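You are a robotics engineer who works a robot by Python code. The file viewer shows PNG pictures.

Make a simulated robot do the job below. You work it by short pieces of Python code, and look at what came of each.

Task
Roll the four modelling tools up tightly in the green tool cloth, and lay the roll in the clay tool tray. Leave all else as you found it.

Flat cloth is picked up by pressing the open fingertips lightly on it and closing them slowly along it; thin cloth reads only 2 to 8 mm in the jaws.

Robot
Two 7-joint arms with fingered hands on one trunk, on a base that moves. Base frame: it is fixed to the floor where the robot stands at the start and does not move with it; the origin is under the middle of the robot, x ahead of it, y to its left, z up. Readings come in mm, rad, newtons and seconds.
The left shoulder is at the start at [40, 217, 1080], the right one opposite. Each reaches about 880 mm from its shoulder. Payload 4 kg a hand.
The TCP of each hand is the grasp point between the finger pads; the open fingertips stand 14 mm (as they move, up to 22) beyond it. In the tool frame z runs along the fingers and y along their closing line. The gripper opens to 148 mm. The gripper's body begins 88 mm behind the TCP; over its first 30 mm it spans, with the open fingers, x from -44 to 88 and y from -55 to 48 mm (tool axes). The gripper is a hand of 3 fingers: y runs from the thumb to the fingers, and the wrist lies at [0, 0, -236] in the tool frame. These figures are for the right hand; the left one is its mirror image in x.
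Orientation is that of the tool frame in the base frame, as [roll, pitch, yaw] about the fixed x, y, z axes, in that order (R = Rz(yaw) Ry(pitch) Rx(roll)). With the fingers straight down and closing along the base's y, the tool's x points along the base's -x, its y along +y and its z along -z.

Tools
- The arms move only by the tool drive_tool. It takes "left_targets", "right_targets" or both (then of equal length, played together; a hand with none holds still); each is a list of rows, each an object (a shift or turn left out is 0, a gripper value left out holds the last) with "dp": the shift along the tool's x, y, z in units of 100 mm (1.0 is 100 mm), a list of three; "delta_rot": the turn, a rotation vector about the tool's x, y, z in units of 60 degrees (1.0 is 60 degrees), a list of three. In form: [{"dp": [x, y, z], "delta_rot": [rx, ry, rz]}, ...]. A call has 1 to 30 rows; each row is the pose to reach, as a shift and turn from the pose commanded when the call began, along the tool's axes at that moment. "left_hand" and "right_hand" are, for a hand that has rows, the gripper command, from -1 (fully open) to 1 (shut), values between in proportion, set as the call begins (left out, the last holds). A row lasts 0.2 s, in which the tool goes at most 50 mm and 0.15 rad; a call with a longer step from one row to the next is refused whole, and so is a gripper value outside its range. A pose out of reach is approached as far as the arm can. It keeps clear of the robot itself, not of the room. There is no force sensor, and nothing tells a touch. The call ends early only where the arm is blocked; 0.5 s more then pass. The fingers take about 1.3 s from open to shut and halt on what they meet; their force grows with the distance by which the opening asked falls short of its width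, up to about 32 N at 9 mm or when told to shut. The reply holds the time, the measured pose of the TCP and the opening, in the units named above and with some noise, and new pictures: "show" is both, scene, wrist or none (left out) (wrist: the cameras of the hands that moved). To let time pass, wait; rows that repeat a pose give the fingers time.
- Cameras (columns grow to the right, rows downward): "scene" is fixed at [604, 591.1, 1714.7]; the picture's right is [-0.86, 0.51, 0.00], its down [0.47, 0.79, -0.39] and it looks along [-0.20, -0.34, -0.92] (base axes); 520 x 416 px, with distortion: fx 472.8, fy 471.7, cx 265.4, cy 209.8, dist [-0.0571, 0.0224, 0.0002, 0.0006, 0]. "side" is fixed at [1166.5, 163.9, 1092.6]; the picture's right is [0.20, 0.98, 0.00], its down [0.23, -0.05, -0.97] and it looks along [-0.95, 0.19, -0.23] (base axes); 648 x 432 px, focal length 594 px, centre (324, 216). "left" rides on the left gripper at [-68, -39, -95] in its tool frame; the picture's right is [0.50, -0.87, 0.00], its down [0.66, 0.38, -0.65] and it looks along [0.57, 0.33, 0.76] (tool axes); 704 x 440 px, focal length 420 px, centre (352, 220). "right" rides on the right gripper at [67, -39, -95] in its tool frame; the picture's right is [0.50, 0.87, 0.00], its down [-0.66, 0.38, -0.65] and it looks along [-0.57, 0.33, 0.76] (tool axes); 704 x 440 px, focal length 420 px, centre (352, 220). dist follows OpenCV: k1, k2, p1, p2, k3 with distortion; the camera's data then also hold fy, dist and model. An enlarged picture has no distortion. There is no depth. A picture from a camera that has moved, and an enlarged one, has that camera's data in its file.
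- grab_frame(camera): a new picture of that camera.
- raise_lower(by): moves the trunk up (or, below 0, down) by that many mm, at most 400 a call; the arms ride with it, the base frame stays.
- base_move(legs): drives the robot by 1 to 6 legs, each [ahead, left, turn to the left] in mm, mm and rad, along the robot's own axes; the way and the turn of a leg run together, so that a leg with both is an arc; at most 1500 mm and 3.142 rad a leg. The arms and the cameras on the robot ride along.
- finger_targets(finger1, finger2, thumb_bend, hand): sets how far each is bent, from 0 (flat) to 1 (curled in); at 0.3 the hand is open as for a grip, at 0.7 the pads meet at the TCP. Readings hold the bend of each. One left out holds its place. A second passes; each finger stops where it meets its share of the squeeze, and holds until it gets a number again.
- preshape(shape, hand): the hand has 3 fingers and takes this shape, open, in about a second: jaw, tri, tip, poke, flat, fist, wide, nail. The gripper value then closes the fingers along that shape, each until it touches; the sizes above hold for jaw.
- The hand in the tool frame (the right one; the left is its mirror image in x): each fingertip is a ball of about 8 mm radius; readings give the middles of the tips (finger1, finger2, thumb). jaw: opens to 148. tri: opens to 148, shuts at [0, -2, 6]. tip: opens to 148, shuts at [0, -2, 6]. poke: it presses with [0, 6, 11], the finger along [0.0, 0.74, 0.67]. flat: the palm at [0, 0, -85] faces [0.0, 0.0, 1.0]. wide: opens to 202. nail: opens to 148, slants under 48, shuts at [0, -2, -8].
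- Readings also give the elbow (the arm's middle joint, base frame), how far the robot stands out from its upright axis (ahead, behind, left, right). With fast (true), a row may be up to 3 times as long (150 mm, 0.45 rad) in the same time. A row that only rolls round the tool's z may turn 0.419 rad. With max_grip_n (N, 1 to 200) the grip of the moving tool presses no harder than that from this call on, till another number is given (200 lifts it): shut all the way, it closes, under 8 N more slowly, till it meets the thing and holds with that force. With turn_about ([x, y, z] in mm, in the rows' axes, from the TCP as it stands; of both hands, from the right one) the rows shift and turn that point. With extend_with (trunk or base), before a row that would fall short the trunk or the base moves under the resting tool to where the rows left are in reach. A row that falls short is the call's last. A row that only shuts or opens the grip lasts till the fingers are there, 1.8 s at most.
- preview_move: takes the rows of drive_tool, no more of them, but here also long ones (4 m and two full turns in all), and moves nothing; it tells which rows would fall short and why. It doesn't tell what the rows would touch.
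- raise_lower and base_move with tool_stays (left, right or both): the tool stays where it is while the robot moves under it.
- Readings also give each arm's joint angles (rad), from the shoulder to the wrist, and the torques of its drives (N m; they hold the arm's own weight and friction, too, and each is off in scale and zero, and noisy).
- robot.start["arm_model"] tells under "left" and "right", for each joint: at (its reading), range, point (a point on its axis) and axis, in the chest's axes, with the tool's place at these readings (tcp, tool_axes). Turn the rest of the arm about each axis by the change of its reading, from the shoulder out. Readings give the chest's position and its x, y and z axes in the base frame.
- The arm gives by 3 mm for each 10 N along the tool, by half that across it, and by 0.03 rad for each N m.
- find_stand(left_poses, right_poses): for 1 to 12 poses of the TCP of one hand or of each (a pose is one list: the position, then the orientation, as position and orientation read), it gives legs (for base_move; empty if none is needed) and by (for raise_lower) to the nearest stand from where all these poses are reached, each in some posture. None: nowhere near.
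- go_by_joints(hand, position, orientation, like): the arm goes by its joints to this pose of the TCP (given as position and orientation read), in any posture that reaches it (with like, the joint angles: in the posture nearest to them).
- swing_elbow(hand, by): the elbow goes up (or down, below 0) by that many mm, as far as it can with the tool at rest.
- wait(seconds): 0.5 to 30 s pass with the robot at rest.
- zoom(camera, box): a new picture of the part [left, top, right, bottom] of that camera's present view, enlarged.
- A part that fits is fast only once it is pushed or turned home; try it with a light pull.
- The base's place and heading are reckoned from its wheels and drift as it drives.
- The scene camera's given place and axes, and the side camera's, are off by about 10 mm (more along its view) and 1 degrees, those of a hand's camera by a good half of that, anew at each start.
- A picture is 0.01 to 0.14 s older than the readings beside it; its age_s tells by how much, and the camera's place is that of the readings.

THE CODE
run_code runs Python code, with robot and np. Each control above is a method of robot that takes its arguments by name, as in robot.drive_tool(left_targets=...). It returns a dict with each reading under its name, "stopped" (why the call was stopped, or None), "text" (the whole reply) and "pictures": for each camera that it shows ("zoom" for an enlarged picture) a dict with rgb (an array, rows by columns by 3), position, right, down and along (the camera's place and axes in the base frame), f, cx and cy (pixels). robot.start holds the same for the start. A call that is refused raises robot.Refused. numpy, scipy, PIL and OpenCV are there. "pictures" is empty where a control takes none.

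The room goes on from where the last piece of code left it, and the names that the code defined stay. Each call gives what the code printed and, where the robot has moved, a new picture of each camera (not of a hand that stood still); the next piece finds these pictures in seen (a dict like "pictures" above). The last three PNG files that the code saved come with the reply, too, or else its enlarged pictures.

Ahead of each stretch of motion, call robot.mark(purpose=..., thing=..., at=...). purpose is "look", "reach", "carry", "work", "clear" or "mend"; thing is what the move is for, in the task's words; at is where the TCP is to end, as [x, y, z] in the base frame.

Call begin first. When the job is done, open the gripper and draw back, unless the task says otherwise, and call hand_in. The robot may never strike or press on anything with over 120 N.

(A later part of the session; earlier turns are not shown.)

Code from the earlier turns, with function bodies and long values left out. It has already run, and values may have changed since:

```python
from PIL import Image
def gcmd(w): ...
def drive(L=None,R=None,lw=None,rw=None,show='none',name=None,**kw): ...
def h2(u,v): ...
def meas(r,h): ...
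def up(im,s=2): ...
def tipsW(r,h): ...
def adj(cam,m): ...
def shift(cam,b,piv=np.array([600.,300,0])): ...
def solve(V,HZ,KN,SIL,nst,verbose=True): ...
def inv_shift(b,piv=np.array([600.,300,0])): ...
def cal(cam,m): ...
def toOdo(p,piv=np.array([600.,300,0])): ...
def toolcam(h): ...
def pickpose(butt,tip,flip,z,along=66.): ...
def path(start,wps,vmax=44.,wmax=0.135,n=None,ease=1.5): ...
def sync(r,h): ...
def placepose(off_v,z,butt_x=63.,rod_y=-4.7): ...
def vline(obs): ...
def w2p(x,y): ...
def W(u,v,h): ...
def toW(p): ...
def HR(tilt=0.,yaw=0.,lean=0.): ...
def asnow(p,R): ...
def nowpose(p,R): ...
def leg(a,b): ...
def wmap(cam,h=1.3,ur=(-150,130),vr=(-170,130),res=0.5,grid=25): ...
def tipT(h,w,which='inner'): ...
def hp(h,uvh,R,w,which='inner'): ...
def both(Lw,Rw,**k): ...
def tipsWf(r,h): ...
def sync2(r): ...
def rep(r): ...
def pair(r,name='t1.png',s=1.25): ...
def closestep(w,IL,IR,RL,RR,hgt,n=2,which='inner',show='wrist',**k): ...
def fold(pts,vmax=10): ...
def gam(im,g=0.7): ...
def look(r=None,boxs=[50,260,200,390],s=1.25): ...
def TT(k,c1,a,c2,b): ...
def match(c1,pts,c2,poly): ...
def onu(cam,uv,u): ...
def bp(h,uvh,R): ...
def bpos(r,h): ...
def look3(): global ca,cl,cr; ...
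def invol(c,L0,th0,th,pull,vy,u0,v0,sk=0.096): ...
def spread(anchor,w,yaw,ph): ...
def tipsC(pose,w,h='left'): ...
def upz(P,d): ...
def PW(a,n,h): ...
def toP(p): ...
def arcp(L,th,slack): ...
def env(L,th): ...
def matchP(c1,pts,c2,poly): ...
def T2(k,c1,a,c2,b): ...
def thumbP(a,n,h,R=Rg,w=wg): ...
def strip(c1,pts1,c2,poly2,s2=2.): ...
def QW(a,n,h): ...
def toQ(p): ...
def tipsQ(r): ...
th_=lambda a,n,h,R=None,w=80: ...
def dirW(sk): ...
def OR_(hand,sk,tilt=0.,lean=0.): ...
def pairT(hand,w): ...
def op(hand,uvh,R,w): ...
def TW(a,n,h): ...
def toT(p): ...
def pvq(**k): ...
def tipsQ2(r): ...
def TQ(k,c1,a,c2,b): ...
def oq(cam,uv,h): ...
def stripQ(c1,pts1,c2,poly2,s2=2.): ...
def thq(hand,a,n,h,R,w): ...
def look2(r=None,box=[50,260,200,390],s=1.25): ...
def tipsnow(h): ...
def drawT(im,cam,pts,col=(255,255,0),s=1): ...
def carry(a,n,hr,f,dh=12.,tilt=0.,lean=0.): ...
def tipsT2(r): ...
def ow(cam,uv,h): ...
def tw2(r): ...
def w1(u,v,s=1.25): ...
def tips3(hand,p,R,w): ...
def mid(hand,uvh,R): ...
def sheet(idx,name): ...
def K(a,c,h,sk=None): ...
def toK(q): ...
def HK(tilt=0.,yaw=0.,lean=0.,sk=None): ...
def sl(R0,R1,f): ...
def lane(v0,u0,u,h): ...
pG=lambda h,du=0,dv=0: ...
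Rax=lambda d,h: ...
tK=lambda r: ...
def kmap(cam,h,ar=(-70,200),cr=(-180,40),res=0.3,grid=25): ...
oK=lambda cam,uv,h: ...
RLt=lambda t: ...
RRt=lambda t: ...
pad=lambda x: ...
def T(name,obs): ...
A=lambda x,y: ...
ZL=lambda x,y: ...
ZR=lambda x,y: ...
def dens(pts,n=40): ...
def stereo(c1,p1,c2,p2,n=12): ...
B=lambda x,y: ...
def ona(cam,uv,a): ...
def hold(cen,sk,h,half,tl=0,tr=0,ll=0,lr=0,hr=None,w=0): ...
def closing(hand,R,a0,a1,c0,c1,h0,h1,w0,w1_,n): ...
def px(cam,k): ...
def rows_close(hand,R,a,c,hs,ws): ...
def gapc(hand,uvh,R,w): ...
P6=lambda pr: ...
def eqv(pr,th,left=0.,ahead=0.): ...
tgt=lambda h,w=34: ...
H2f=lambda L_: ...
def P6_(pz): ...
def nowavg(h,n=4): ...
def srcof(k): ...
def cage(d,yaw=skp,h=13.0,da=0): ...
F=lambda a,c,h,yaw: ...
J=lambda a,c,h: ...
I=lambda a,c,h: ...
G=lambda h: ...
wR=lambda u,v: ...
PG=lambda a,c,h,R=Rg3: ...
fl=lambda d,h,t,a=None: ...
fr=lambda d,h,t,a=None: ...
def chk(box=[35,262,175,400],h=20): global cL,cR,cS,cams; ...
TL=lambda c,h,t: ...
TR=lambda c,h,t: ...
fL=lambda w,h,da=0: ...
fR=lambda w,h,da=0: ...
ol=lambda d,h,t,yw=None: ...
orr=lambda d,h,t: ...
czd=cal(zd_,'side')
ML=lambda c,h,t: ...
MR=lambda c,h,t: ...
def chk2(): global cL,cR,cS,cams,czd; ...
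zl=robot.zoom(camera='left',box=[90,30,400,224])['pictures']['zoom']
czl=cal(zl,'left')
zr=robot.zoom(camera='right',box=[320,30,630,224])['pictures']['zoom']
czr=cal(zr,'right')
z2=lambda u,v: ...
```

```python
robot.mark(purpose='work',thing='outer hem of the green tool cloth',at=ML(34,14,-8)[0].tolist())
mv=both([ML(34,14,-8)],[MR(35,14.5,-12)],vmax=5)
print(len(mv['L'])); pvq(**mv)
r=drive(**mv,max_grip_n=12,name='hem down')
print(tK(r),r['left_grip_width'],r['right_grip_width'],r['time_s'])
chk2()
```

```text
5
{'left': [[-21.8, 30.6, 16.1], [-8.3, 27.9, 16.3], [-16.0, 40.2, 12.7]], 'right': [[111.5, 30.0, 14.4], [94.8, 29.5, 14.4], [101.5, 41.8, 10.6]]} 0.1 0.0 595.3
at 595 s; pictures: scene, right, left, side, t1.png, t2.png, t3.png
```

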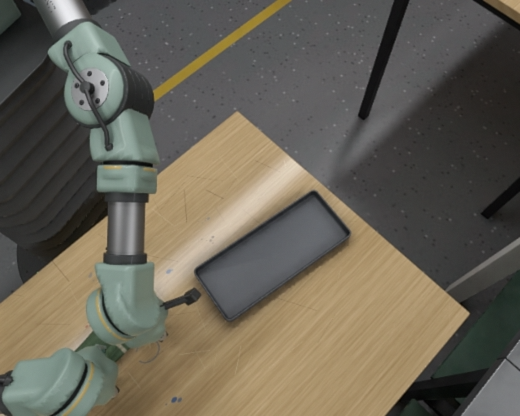

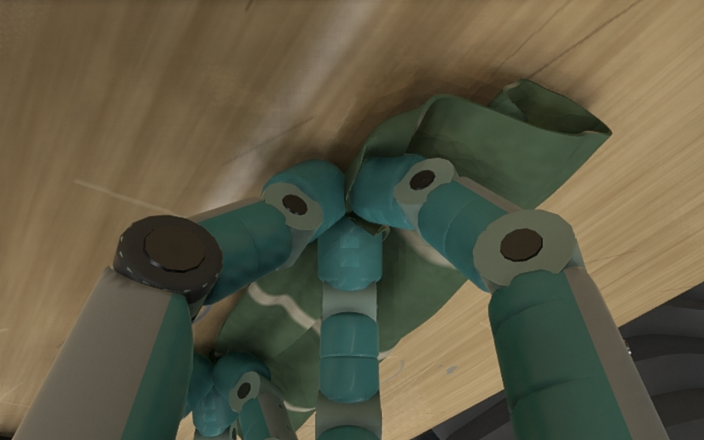

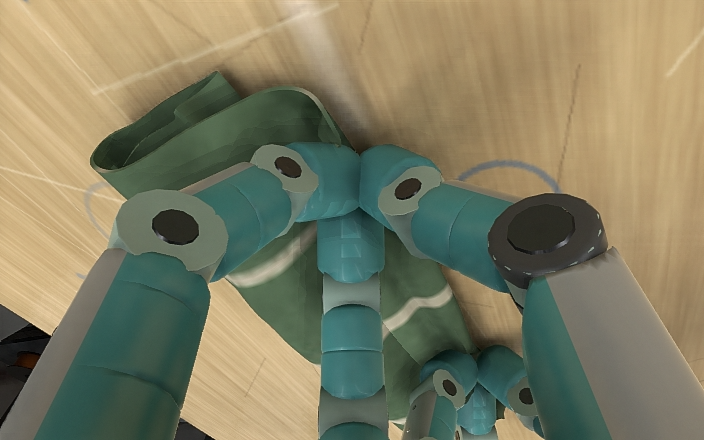

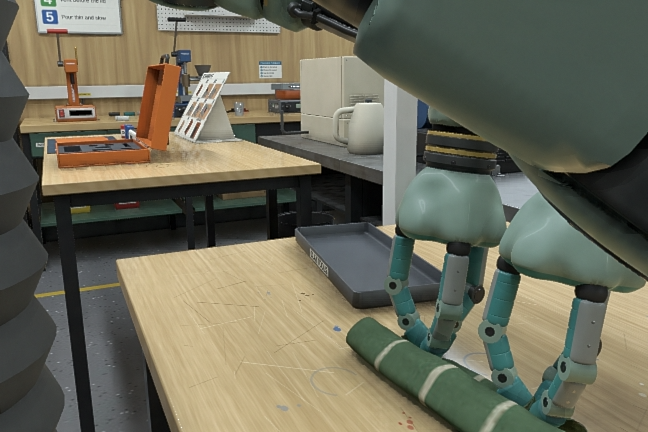

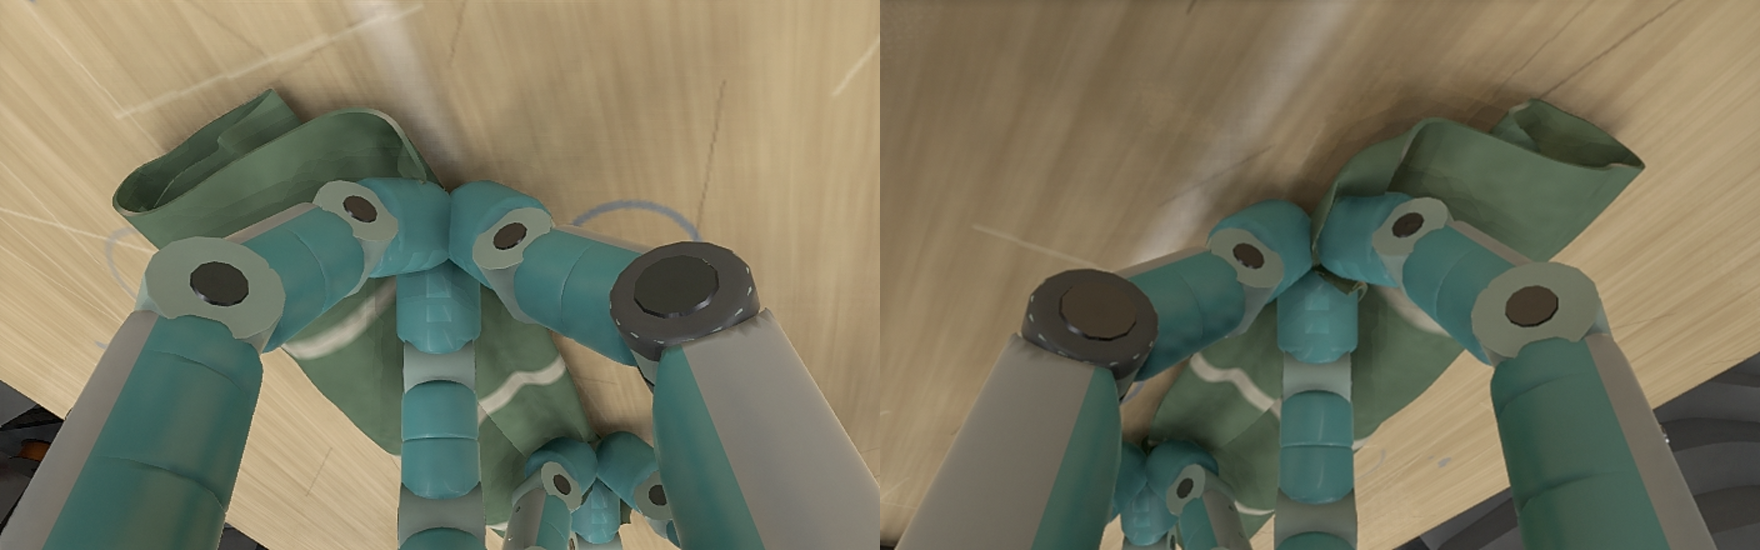

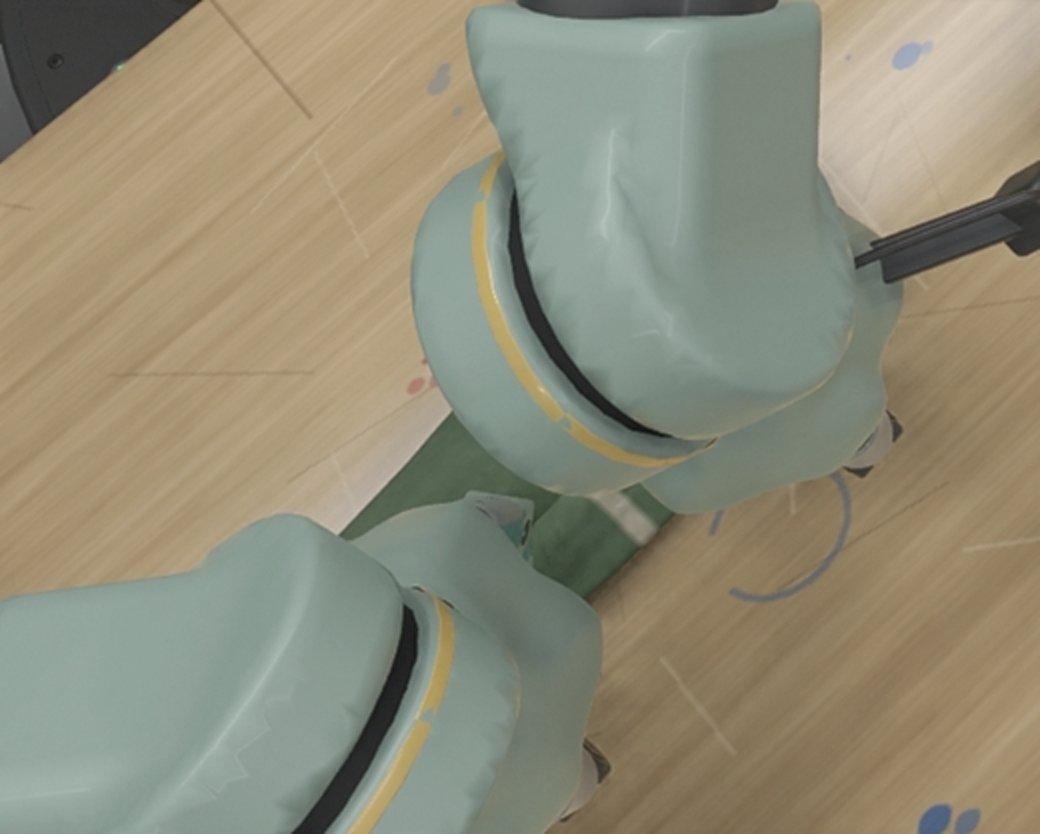

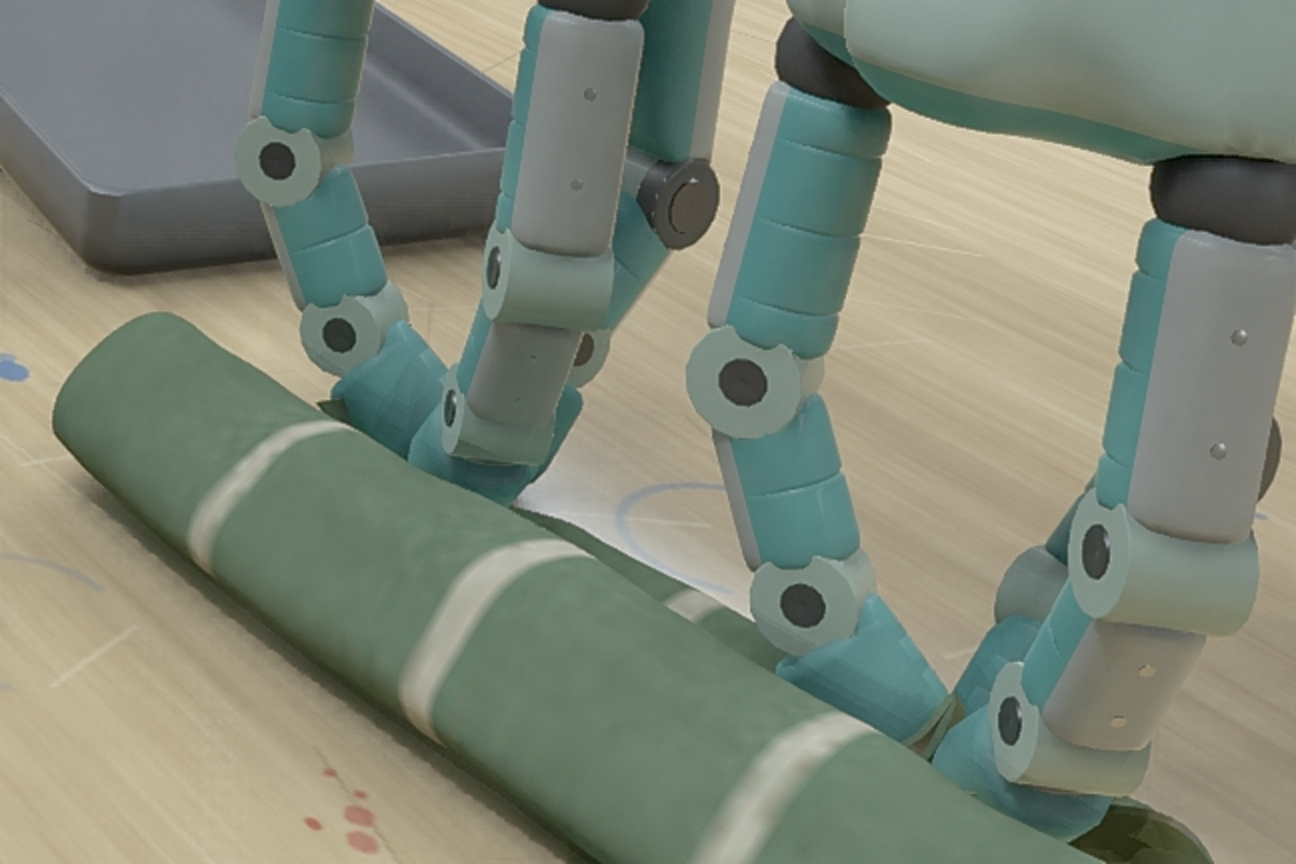

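```python
robot.mark(purpose='clear',thing='outer hem of the green tool cloth',at=ML(62,26,-4)[0].tolist())
mv=both([ML(41,15,-7)+(2.5,),ML(52,17,-5)+(6,),ML(62,26,-4)+(8,)],[MR(42,16,-10)+(2.5,),MR(53,18,-7)+(6,),MR(63,27,-4)+(8,)],vmax=8)
print(len(mv['L'])); pvq(**mv)
r=drive(**mv,lw=24,rw=24,max_grip_n=200,name='release hem')
print(tK(r),r['left_grip_width'],r['right_grip_width'],r['time_s'])
chk2()
```

```text
8
{'left': [[-35.8, 51.2, 28.7], [-1.1, 53.9, 28.8], [-20.0, 82.5, 26.3]], 'right': [[120.2, 53.0, 26.0], [83.7, 52.1, 25.7], [101.1, 82.8, 24.0]]} 23.5 22.9 597.9
at 598 s; pictures: scene, right, left, side, t1.png, t2.png, t3.png
```

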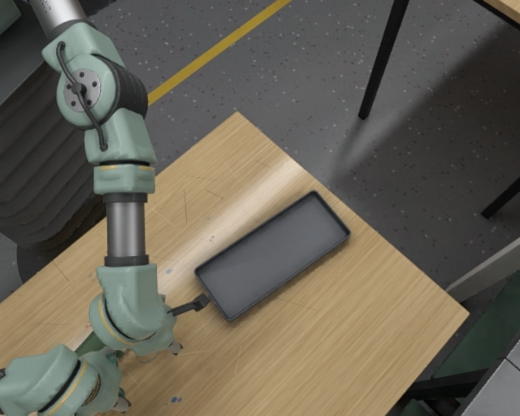

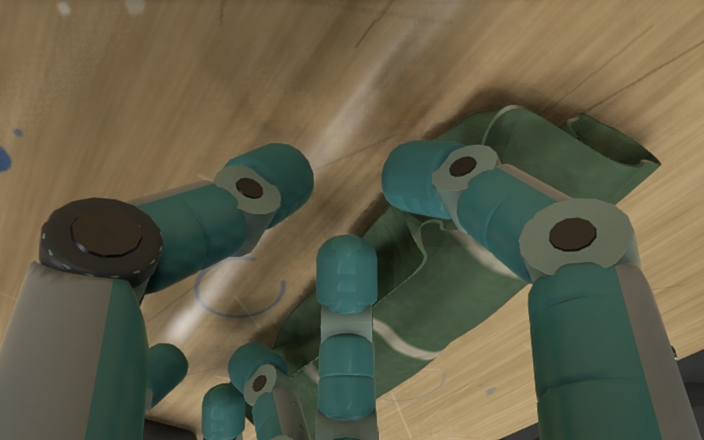

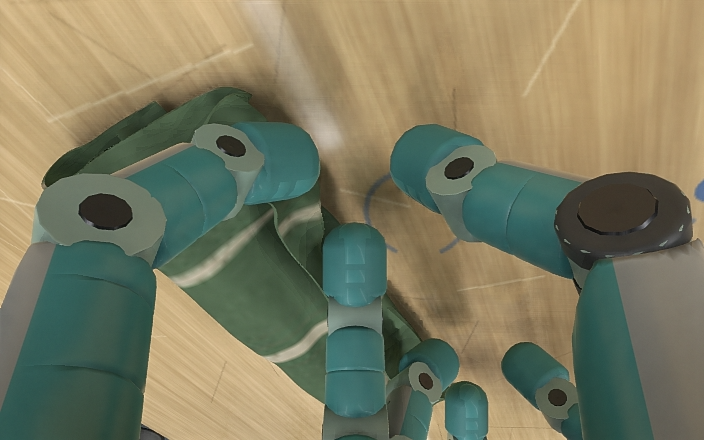

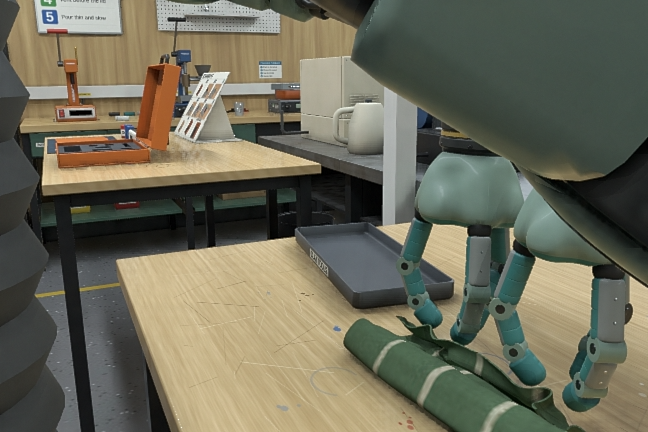

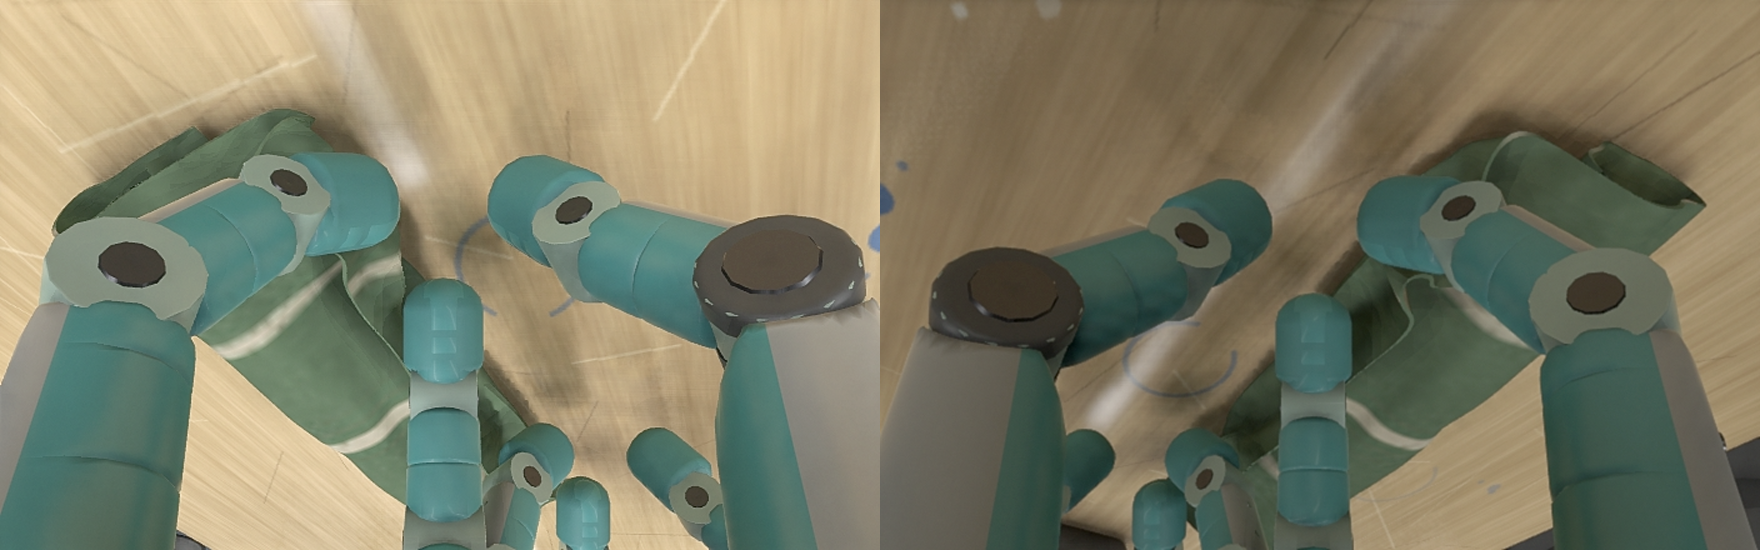

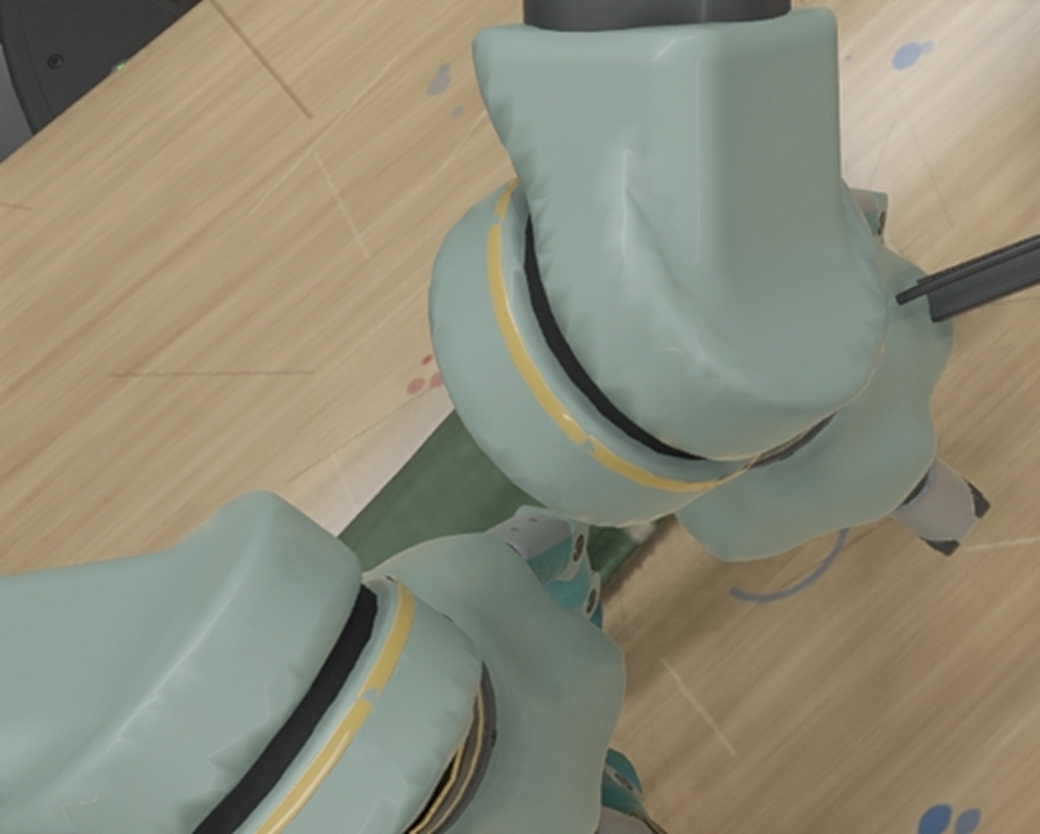

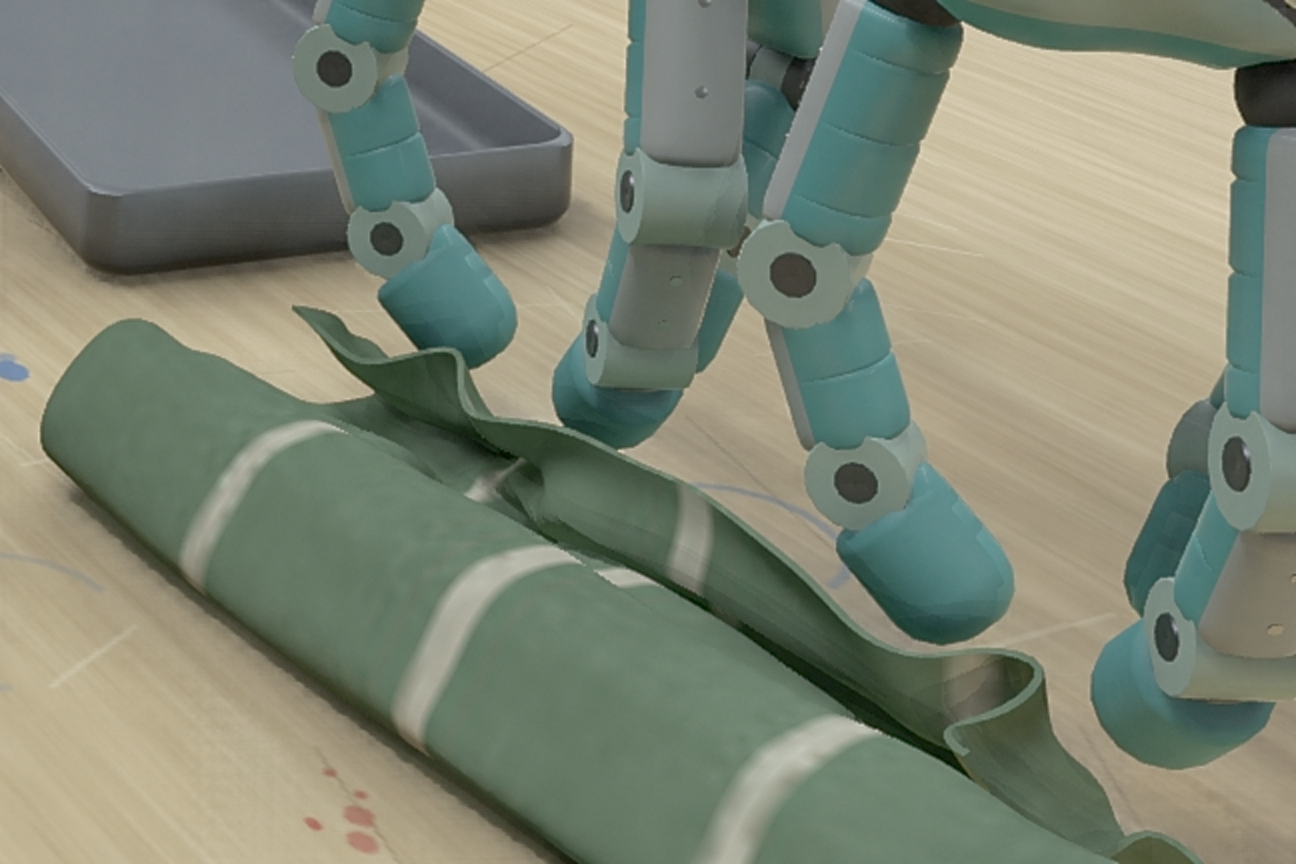

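```python
zl=robot.zoom(camera='left',box=[30,60,480,400])['pictures']['zoom']; czl=cal(zl,'left')
zr=robot.zoom(camera='right',box=[230,70,680,410])['pictures']['zoom']; czr=cal(zr,'right')
Image.fromarray(up(gam(zl['rgb'],.6),2)).save('t1.png')
Image.fromarray(up(gam(zr['rgb'],.6),2)).save('t2.png')
print(zl['rgb'].shape)
print([ona(czd,z2(*uv),46).tolist() for uv in [(695,487),(690,540),(688,590),(655,580),(610,575),(570,550),(520,548)]])
print([ona(czd,z2(*uv),-7).tolist() for uv in [(525,460),(480,495),(345,430),(300,425)]])
print([ona(czd,z2(*uv),99).tolist() for uv in [(985,655),(975,715),(875,733),(820,725)]])
print(ona(czd,z2(295,308),-58))
```

```text
(440, 704, 3)
[[46.0, 29.8, 32.6], [46.0, 29.3, 23.4], [46.0, 29.5, 14.4], [46.0, 22.2, 18.2], [46.0, 12.5, 21.6], [46.0, 3.9, 28.1], [46.0, -6.3, 31.1]]
[[-7.0, 39.8, 12.9], [-7.0, 29.7, 8.5], [-7.0, -0.7, 28.2], [-7.0, -10.3, 31.4]]
[[99.0, 37.5, 26.4], [99.0, 36.3, 16.9], [99.0, 15.6, 20.0], [99.0, 4.4, 24.6]]
[-58.   25.1  26.9]
at 598 s; pictures: t1.png, t2.png
```

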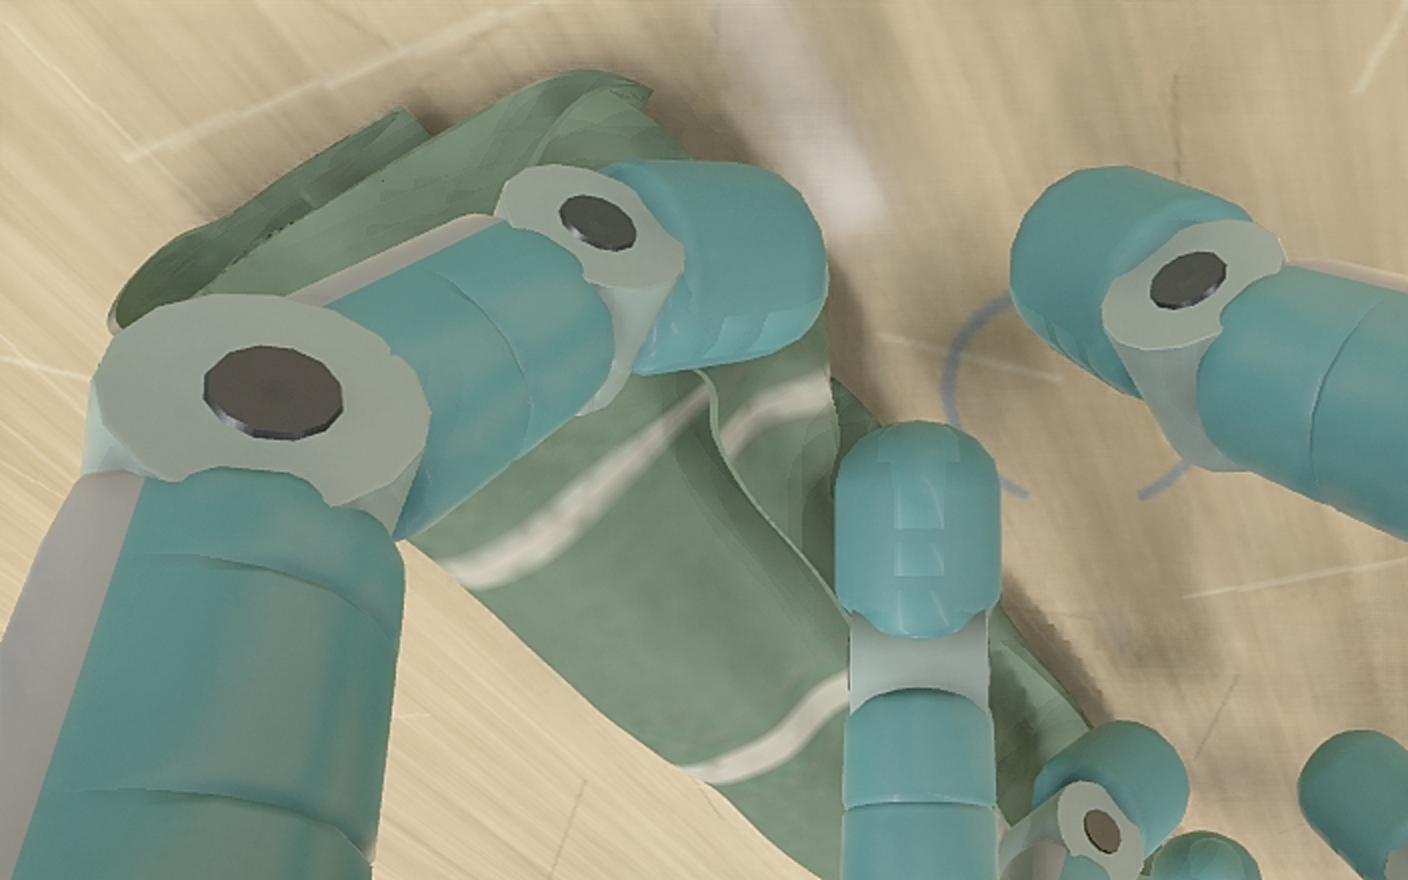

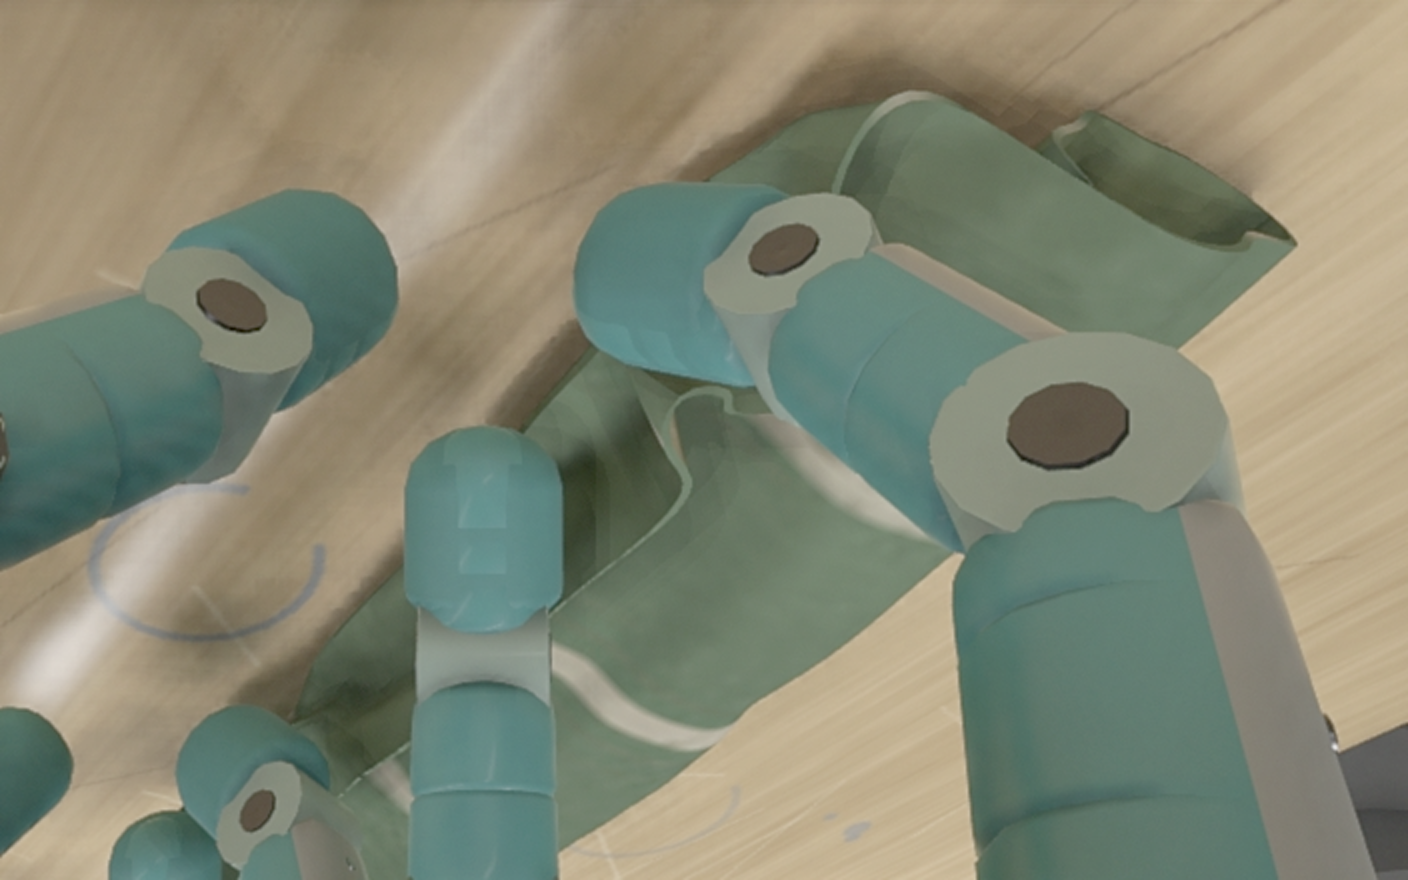

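```python
Z=lambda L:[z2(*p) for p in L]
hemS=[(295,308),(325,335),(345,358),(375,363),(420,352),(455,350),(462,385),(475,415),(520,420),(570,430),(620,455),(680,482),(720,497),(760,540),(810,580),(850,625),(890,648),(930,657),(990,650),(1030,657),(1040,680),(1020,700),(970,718),(950,735),(965,755)]
print('right');stereo(czr,Z([(555,612),(600,578),(650,535),(685,495),(680,460),(668,430),(680,400),(715,392),(730,410)]),czd,Z(hemS[11:]),n=10)
print('left');stereo(czl,Z([(700,370),(715,400),(718,440),(745,490),(790,545),(835,600)]),czd,Z(hemS[3:14]),n=8)
print('base right',[oK(czr,z2(*uv),8) for uv in [(310,680),(340,625),(400,575),(530,420),(595,352),(720,175),(810,115),(870,105)]])
print('base left',[oK(czl,z2(*uv),8) for uv in [(650,92),(690,158),(830,340),(835,380),(880,425),(1000,605),(1090,725)]])
```

```text
right
   [65.1 30.7 28.3] 0.1
   [71.  29.6 28.1] 0.0
   [76.6 28.4 27.3] 0.1
   [81.8 27.3 26.4] 0.0
   [87.6 27.3 26.1] 0.1
   [93.5 29.3 26.1] 0.1
   [99.6 35.9 27.7] 0.0
   [104.7  40.1  28.1] 0.0
   [101.   29.6  16. ] 0.0
   [109.4  35.8  29.6] 0.0
left
   [-28.   39.8  26.3] 0.0
   [-20.5  35.9  23. ] 0.0
   [-15.1  32.8  23.2] 0.0
   [-8.7 31.2 22.8] 0.0
   [-3.6 31.7 24.3] 0.0
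   [ 1.6 32.6 25.5] 0.0
   [ 7.  33.2 26.7] 0.0
   [12.9 33.8 27.7] 0.0
base right [[4.3, 41.6, 8.0], [22.1, 44.4, 8.0], [39.2, 41.9, 8.0], [79.8, 42.6, 8.0], [95.1, 41.9, 8.0], [125.8, 45.0, 8.0], [137.4, 41.0, 8.0], [142.0, 35.7, 8.0]]
base left [[-52.5, 45.4, 8.0], [-43.9, 44.6, 8.0], [-13.9, 45.8, 8.0], [-7.6, 42.9, 8.0], [2.2, 44.6, 8.0], [45.8, 43.2, 8.0], [84.7, 43.7, 8.0]]
at 598 s; pictures: none, as the robot has not moved
```

```python
PL=lambda c,h,t=4,w=38,a=-15: hp('left',K(a,c,h),HK(t,2,0),w,'pair'); PR=lambda c,h,t=4,w=38,a=106: hp('right',K(a,c,h),HK(t,1,0),w,'pair')
robot.mark(purpose='reach',thing='outer hem of the green tool cloth',at=PL(14,31)[0].tolist())
pts=[(52,44,-1,14),(30,50,2,14),(10,44,4,12),(14,31,4,6)]
mv=both([PL(c,h,t)+(v,) for c,h,t,v in pts],[PR(c,h+.5,t)+(v,) for c,h,t,v in pts],vmax=14)
print(len(mv['L'])); pvq(**mv)
r=drive(**mv,lw=38,rw=38,max_grip_n=200,name='to hollow')
print(tK(r),r['left_grip_width'],r['right_grip_width'],r['time_s'])
chk2()
```

```text
9
{'left': [[-39.7, 13.6, 30.0], [6.1, 13.5, 31.0], [-17.8, 55.4, 33.8]], 'right': [[129.5, 14.4, 31.8], [83.1, 12.9, 31.6], [105.4, 53.9, 34.2]]} 37.5 35.8 601.0
at 601 s; pictures: scene, right, left, side, t1.png, t2.png, t3.png
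```

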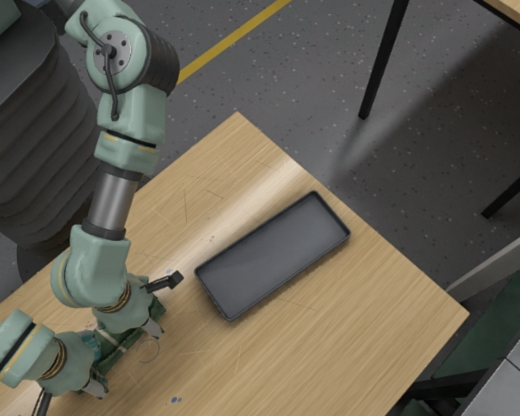

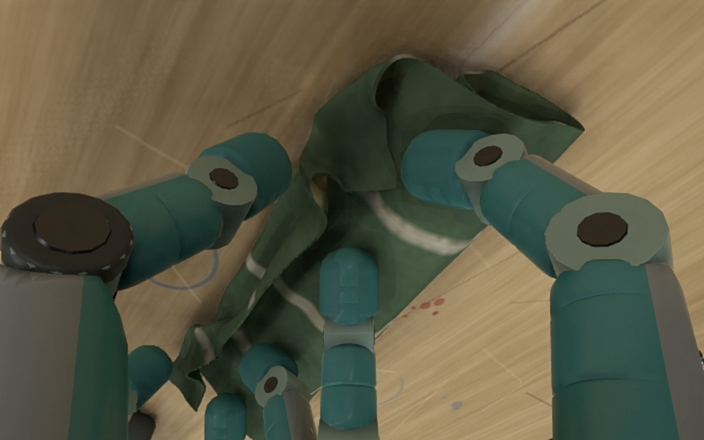

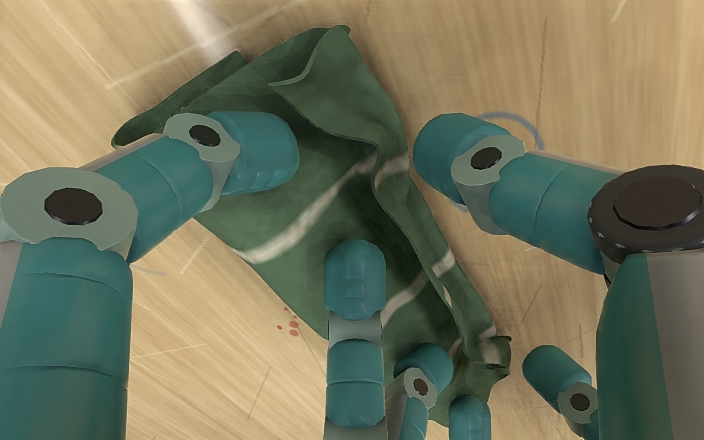

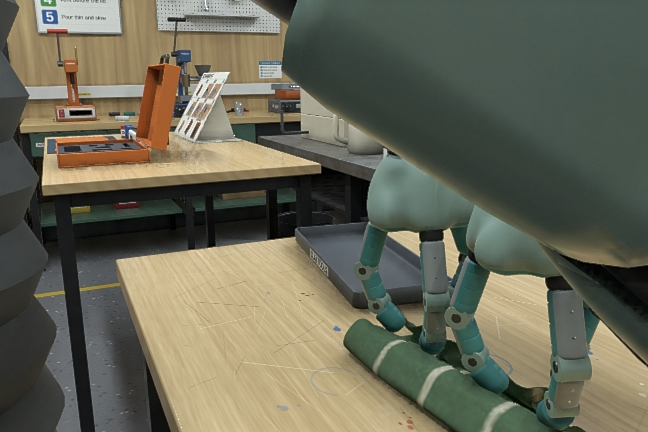

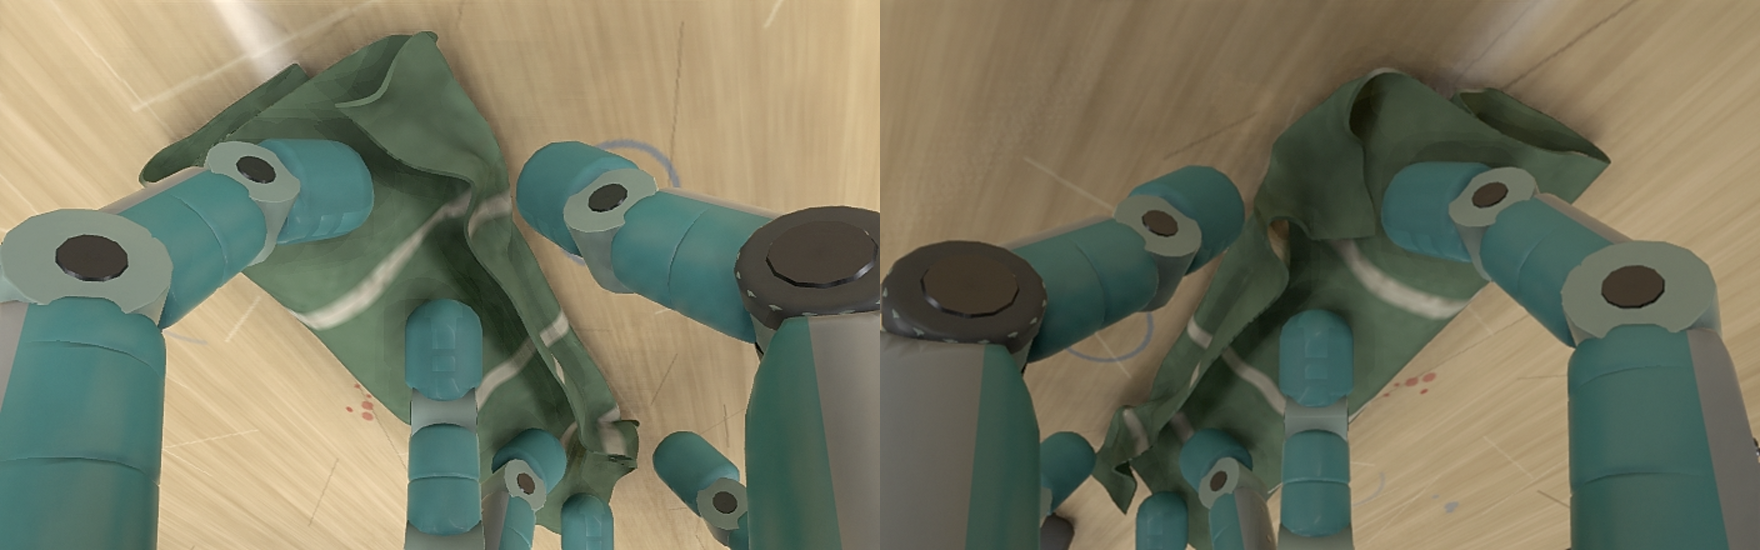

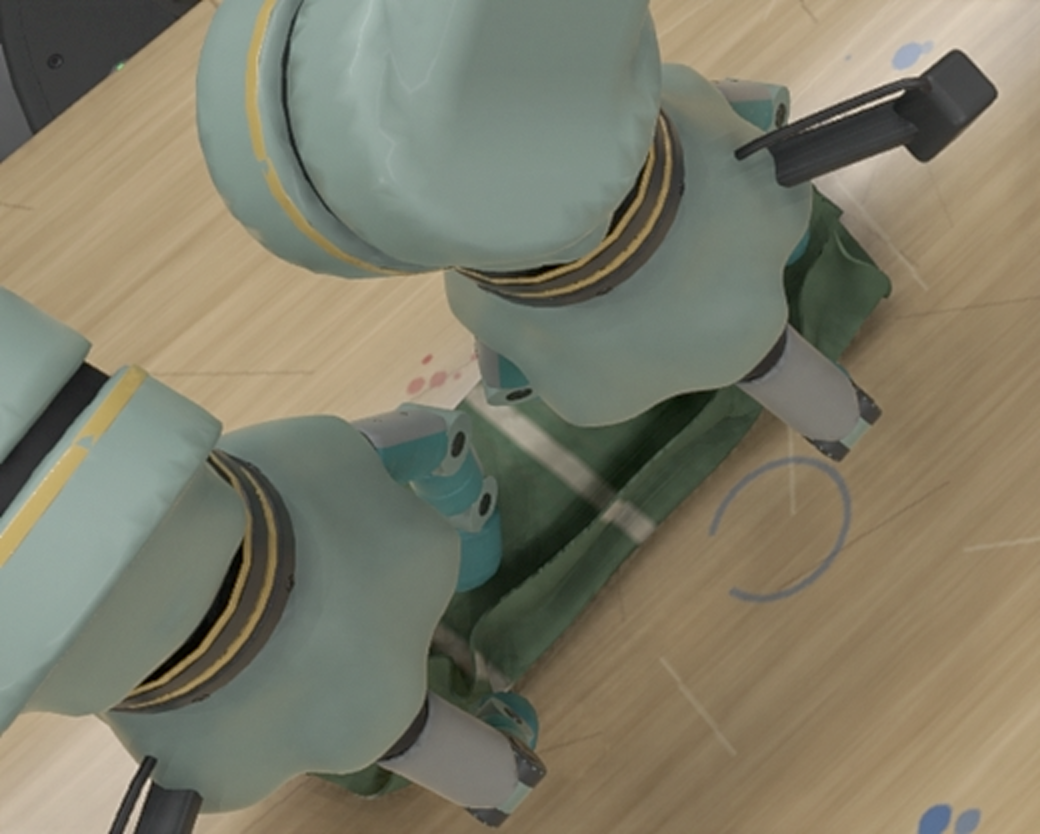

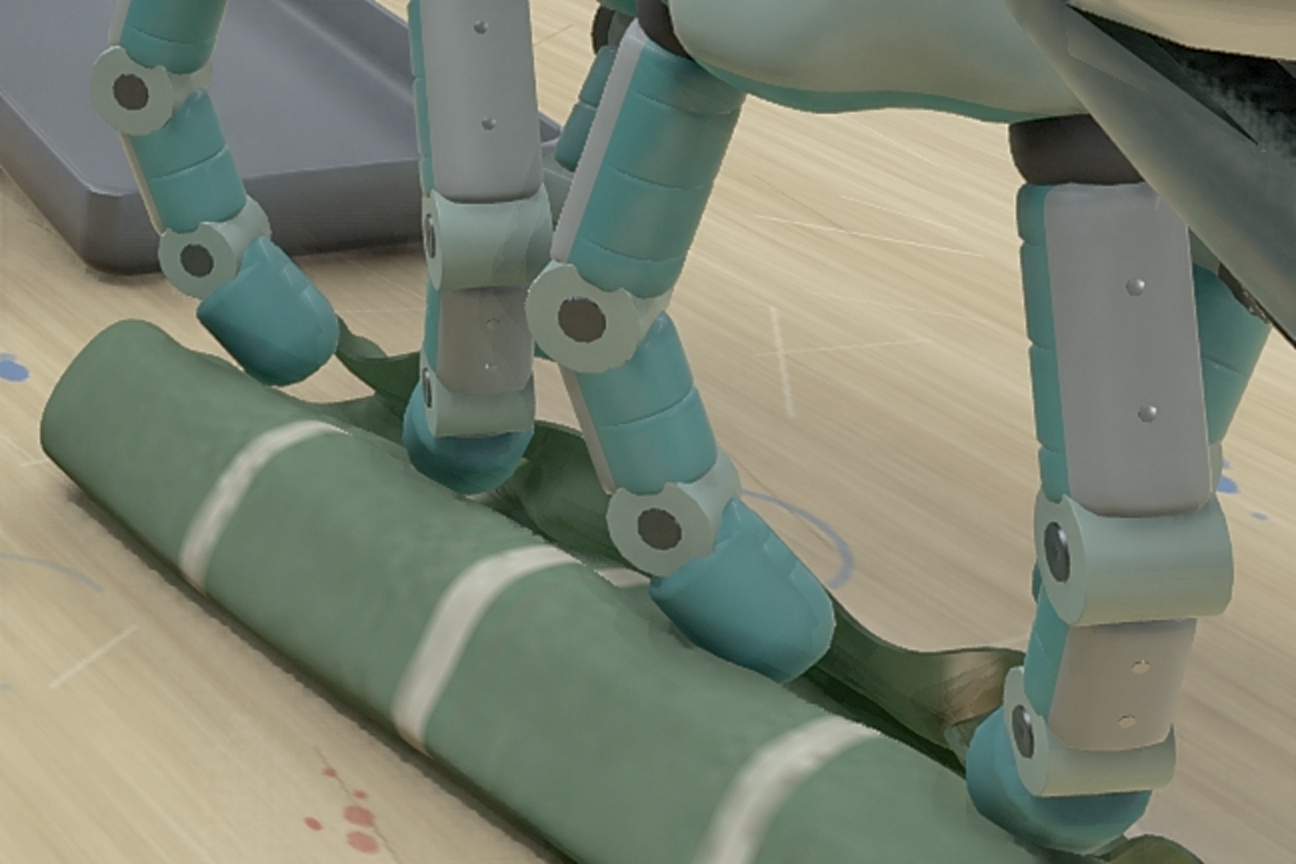

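```python
robot.mark(purpose='work',thing='outer hem of the green tool cloth',at=PL(58,13.3,w=44,a=-19)[0].tolist())
pts=[(22,23.5,0),(32,16.5,1),(44,13.8,2.5),(58,13.3,4)]
mv=both([PL(c,h,4,44,-15-d) for c,h,d in pts],[PR(c,h,4,44,106+d) for c,h,d in pts],vmax=6)
print(len(mv['L'])); pvq(**mv)
r=drive(**mv,lw=44,rw=44,max_grip_n=200,name='iron lip')
print(tK(r),r['left_grip_width'],r['right_grip_width'],r['time_s'])
chk2()
```

```text
11
{'left': [[-45.2, 57.6, 11.7], [6.7, 59.6, 12.0], [-21.0, 103.6, 14.6]], 'right': [[135.5, 56.7, 10.7], [83.8, 55.6, 10.3], [109.3, 101.1, 14.2]]} 42.8 41.8 603.5
at 603 s; pictures: scene, right, left, side, t1.png, t2.png, t3.png
```

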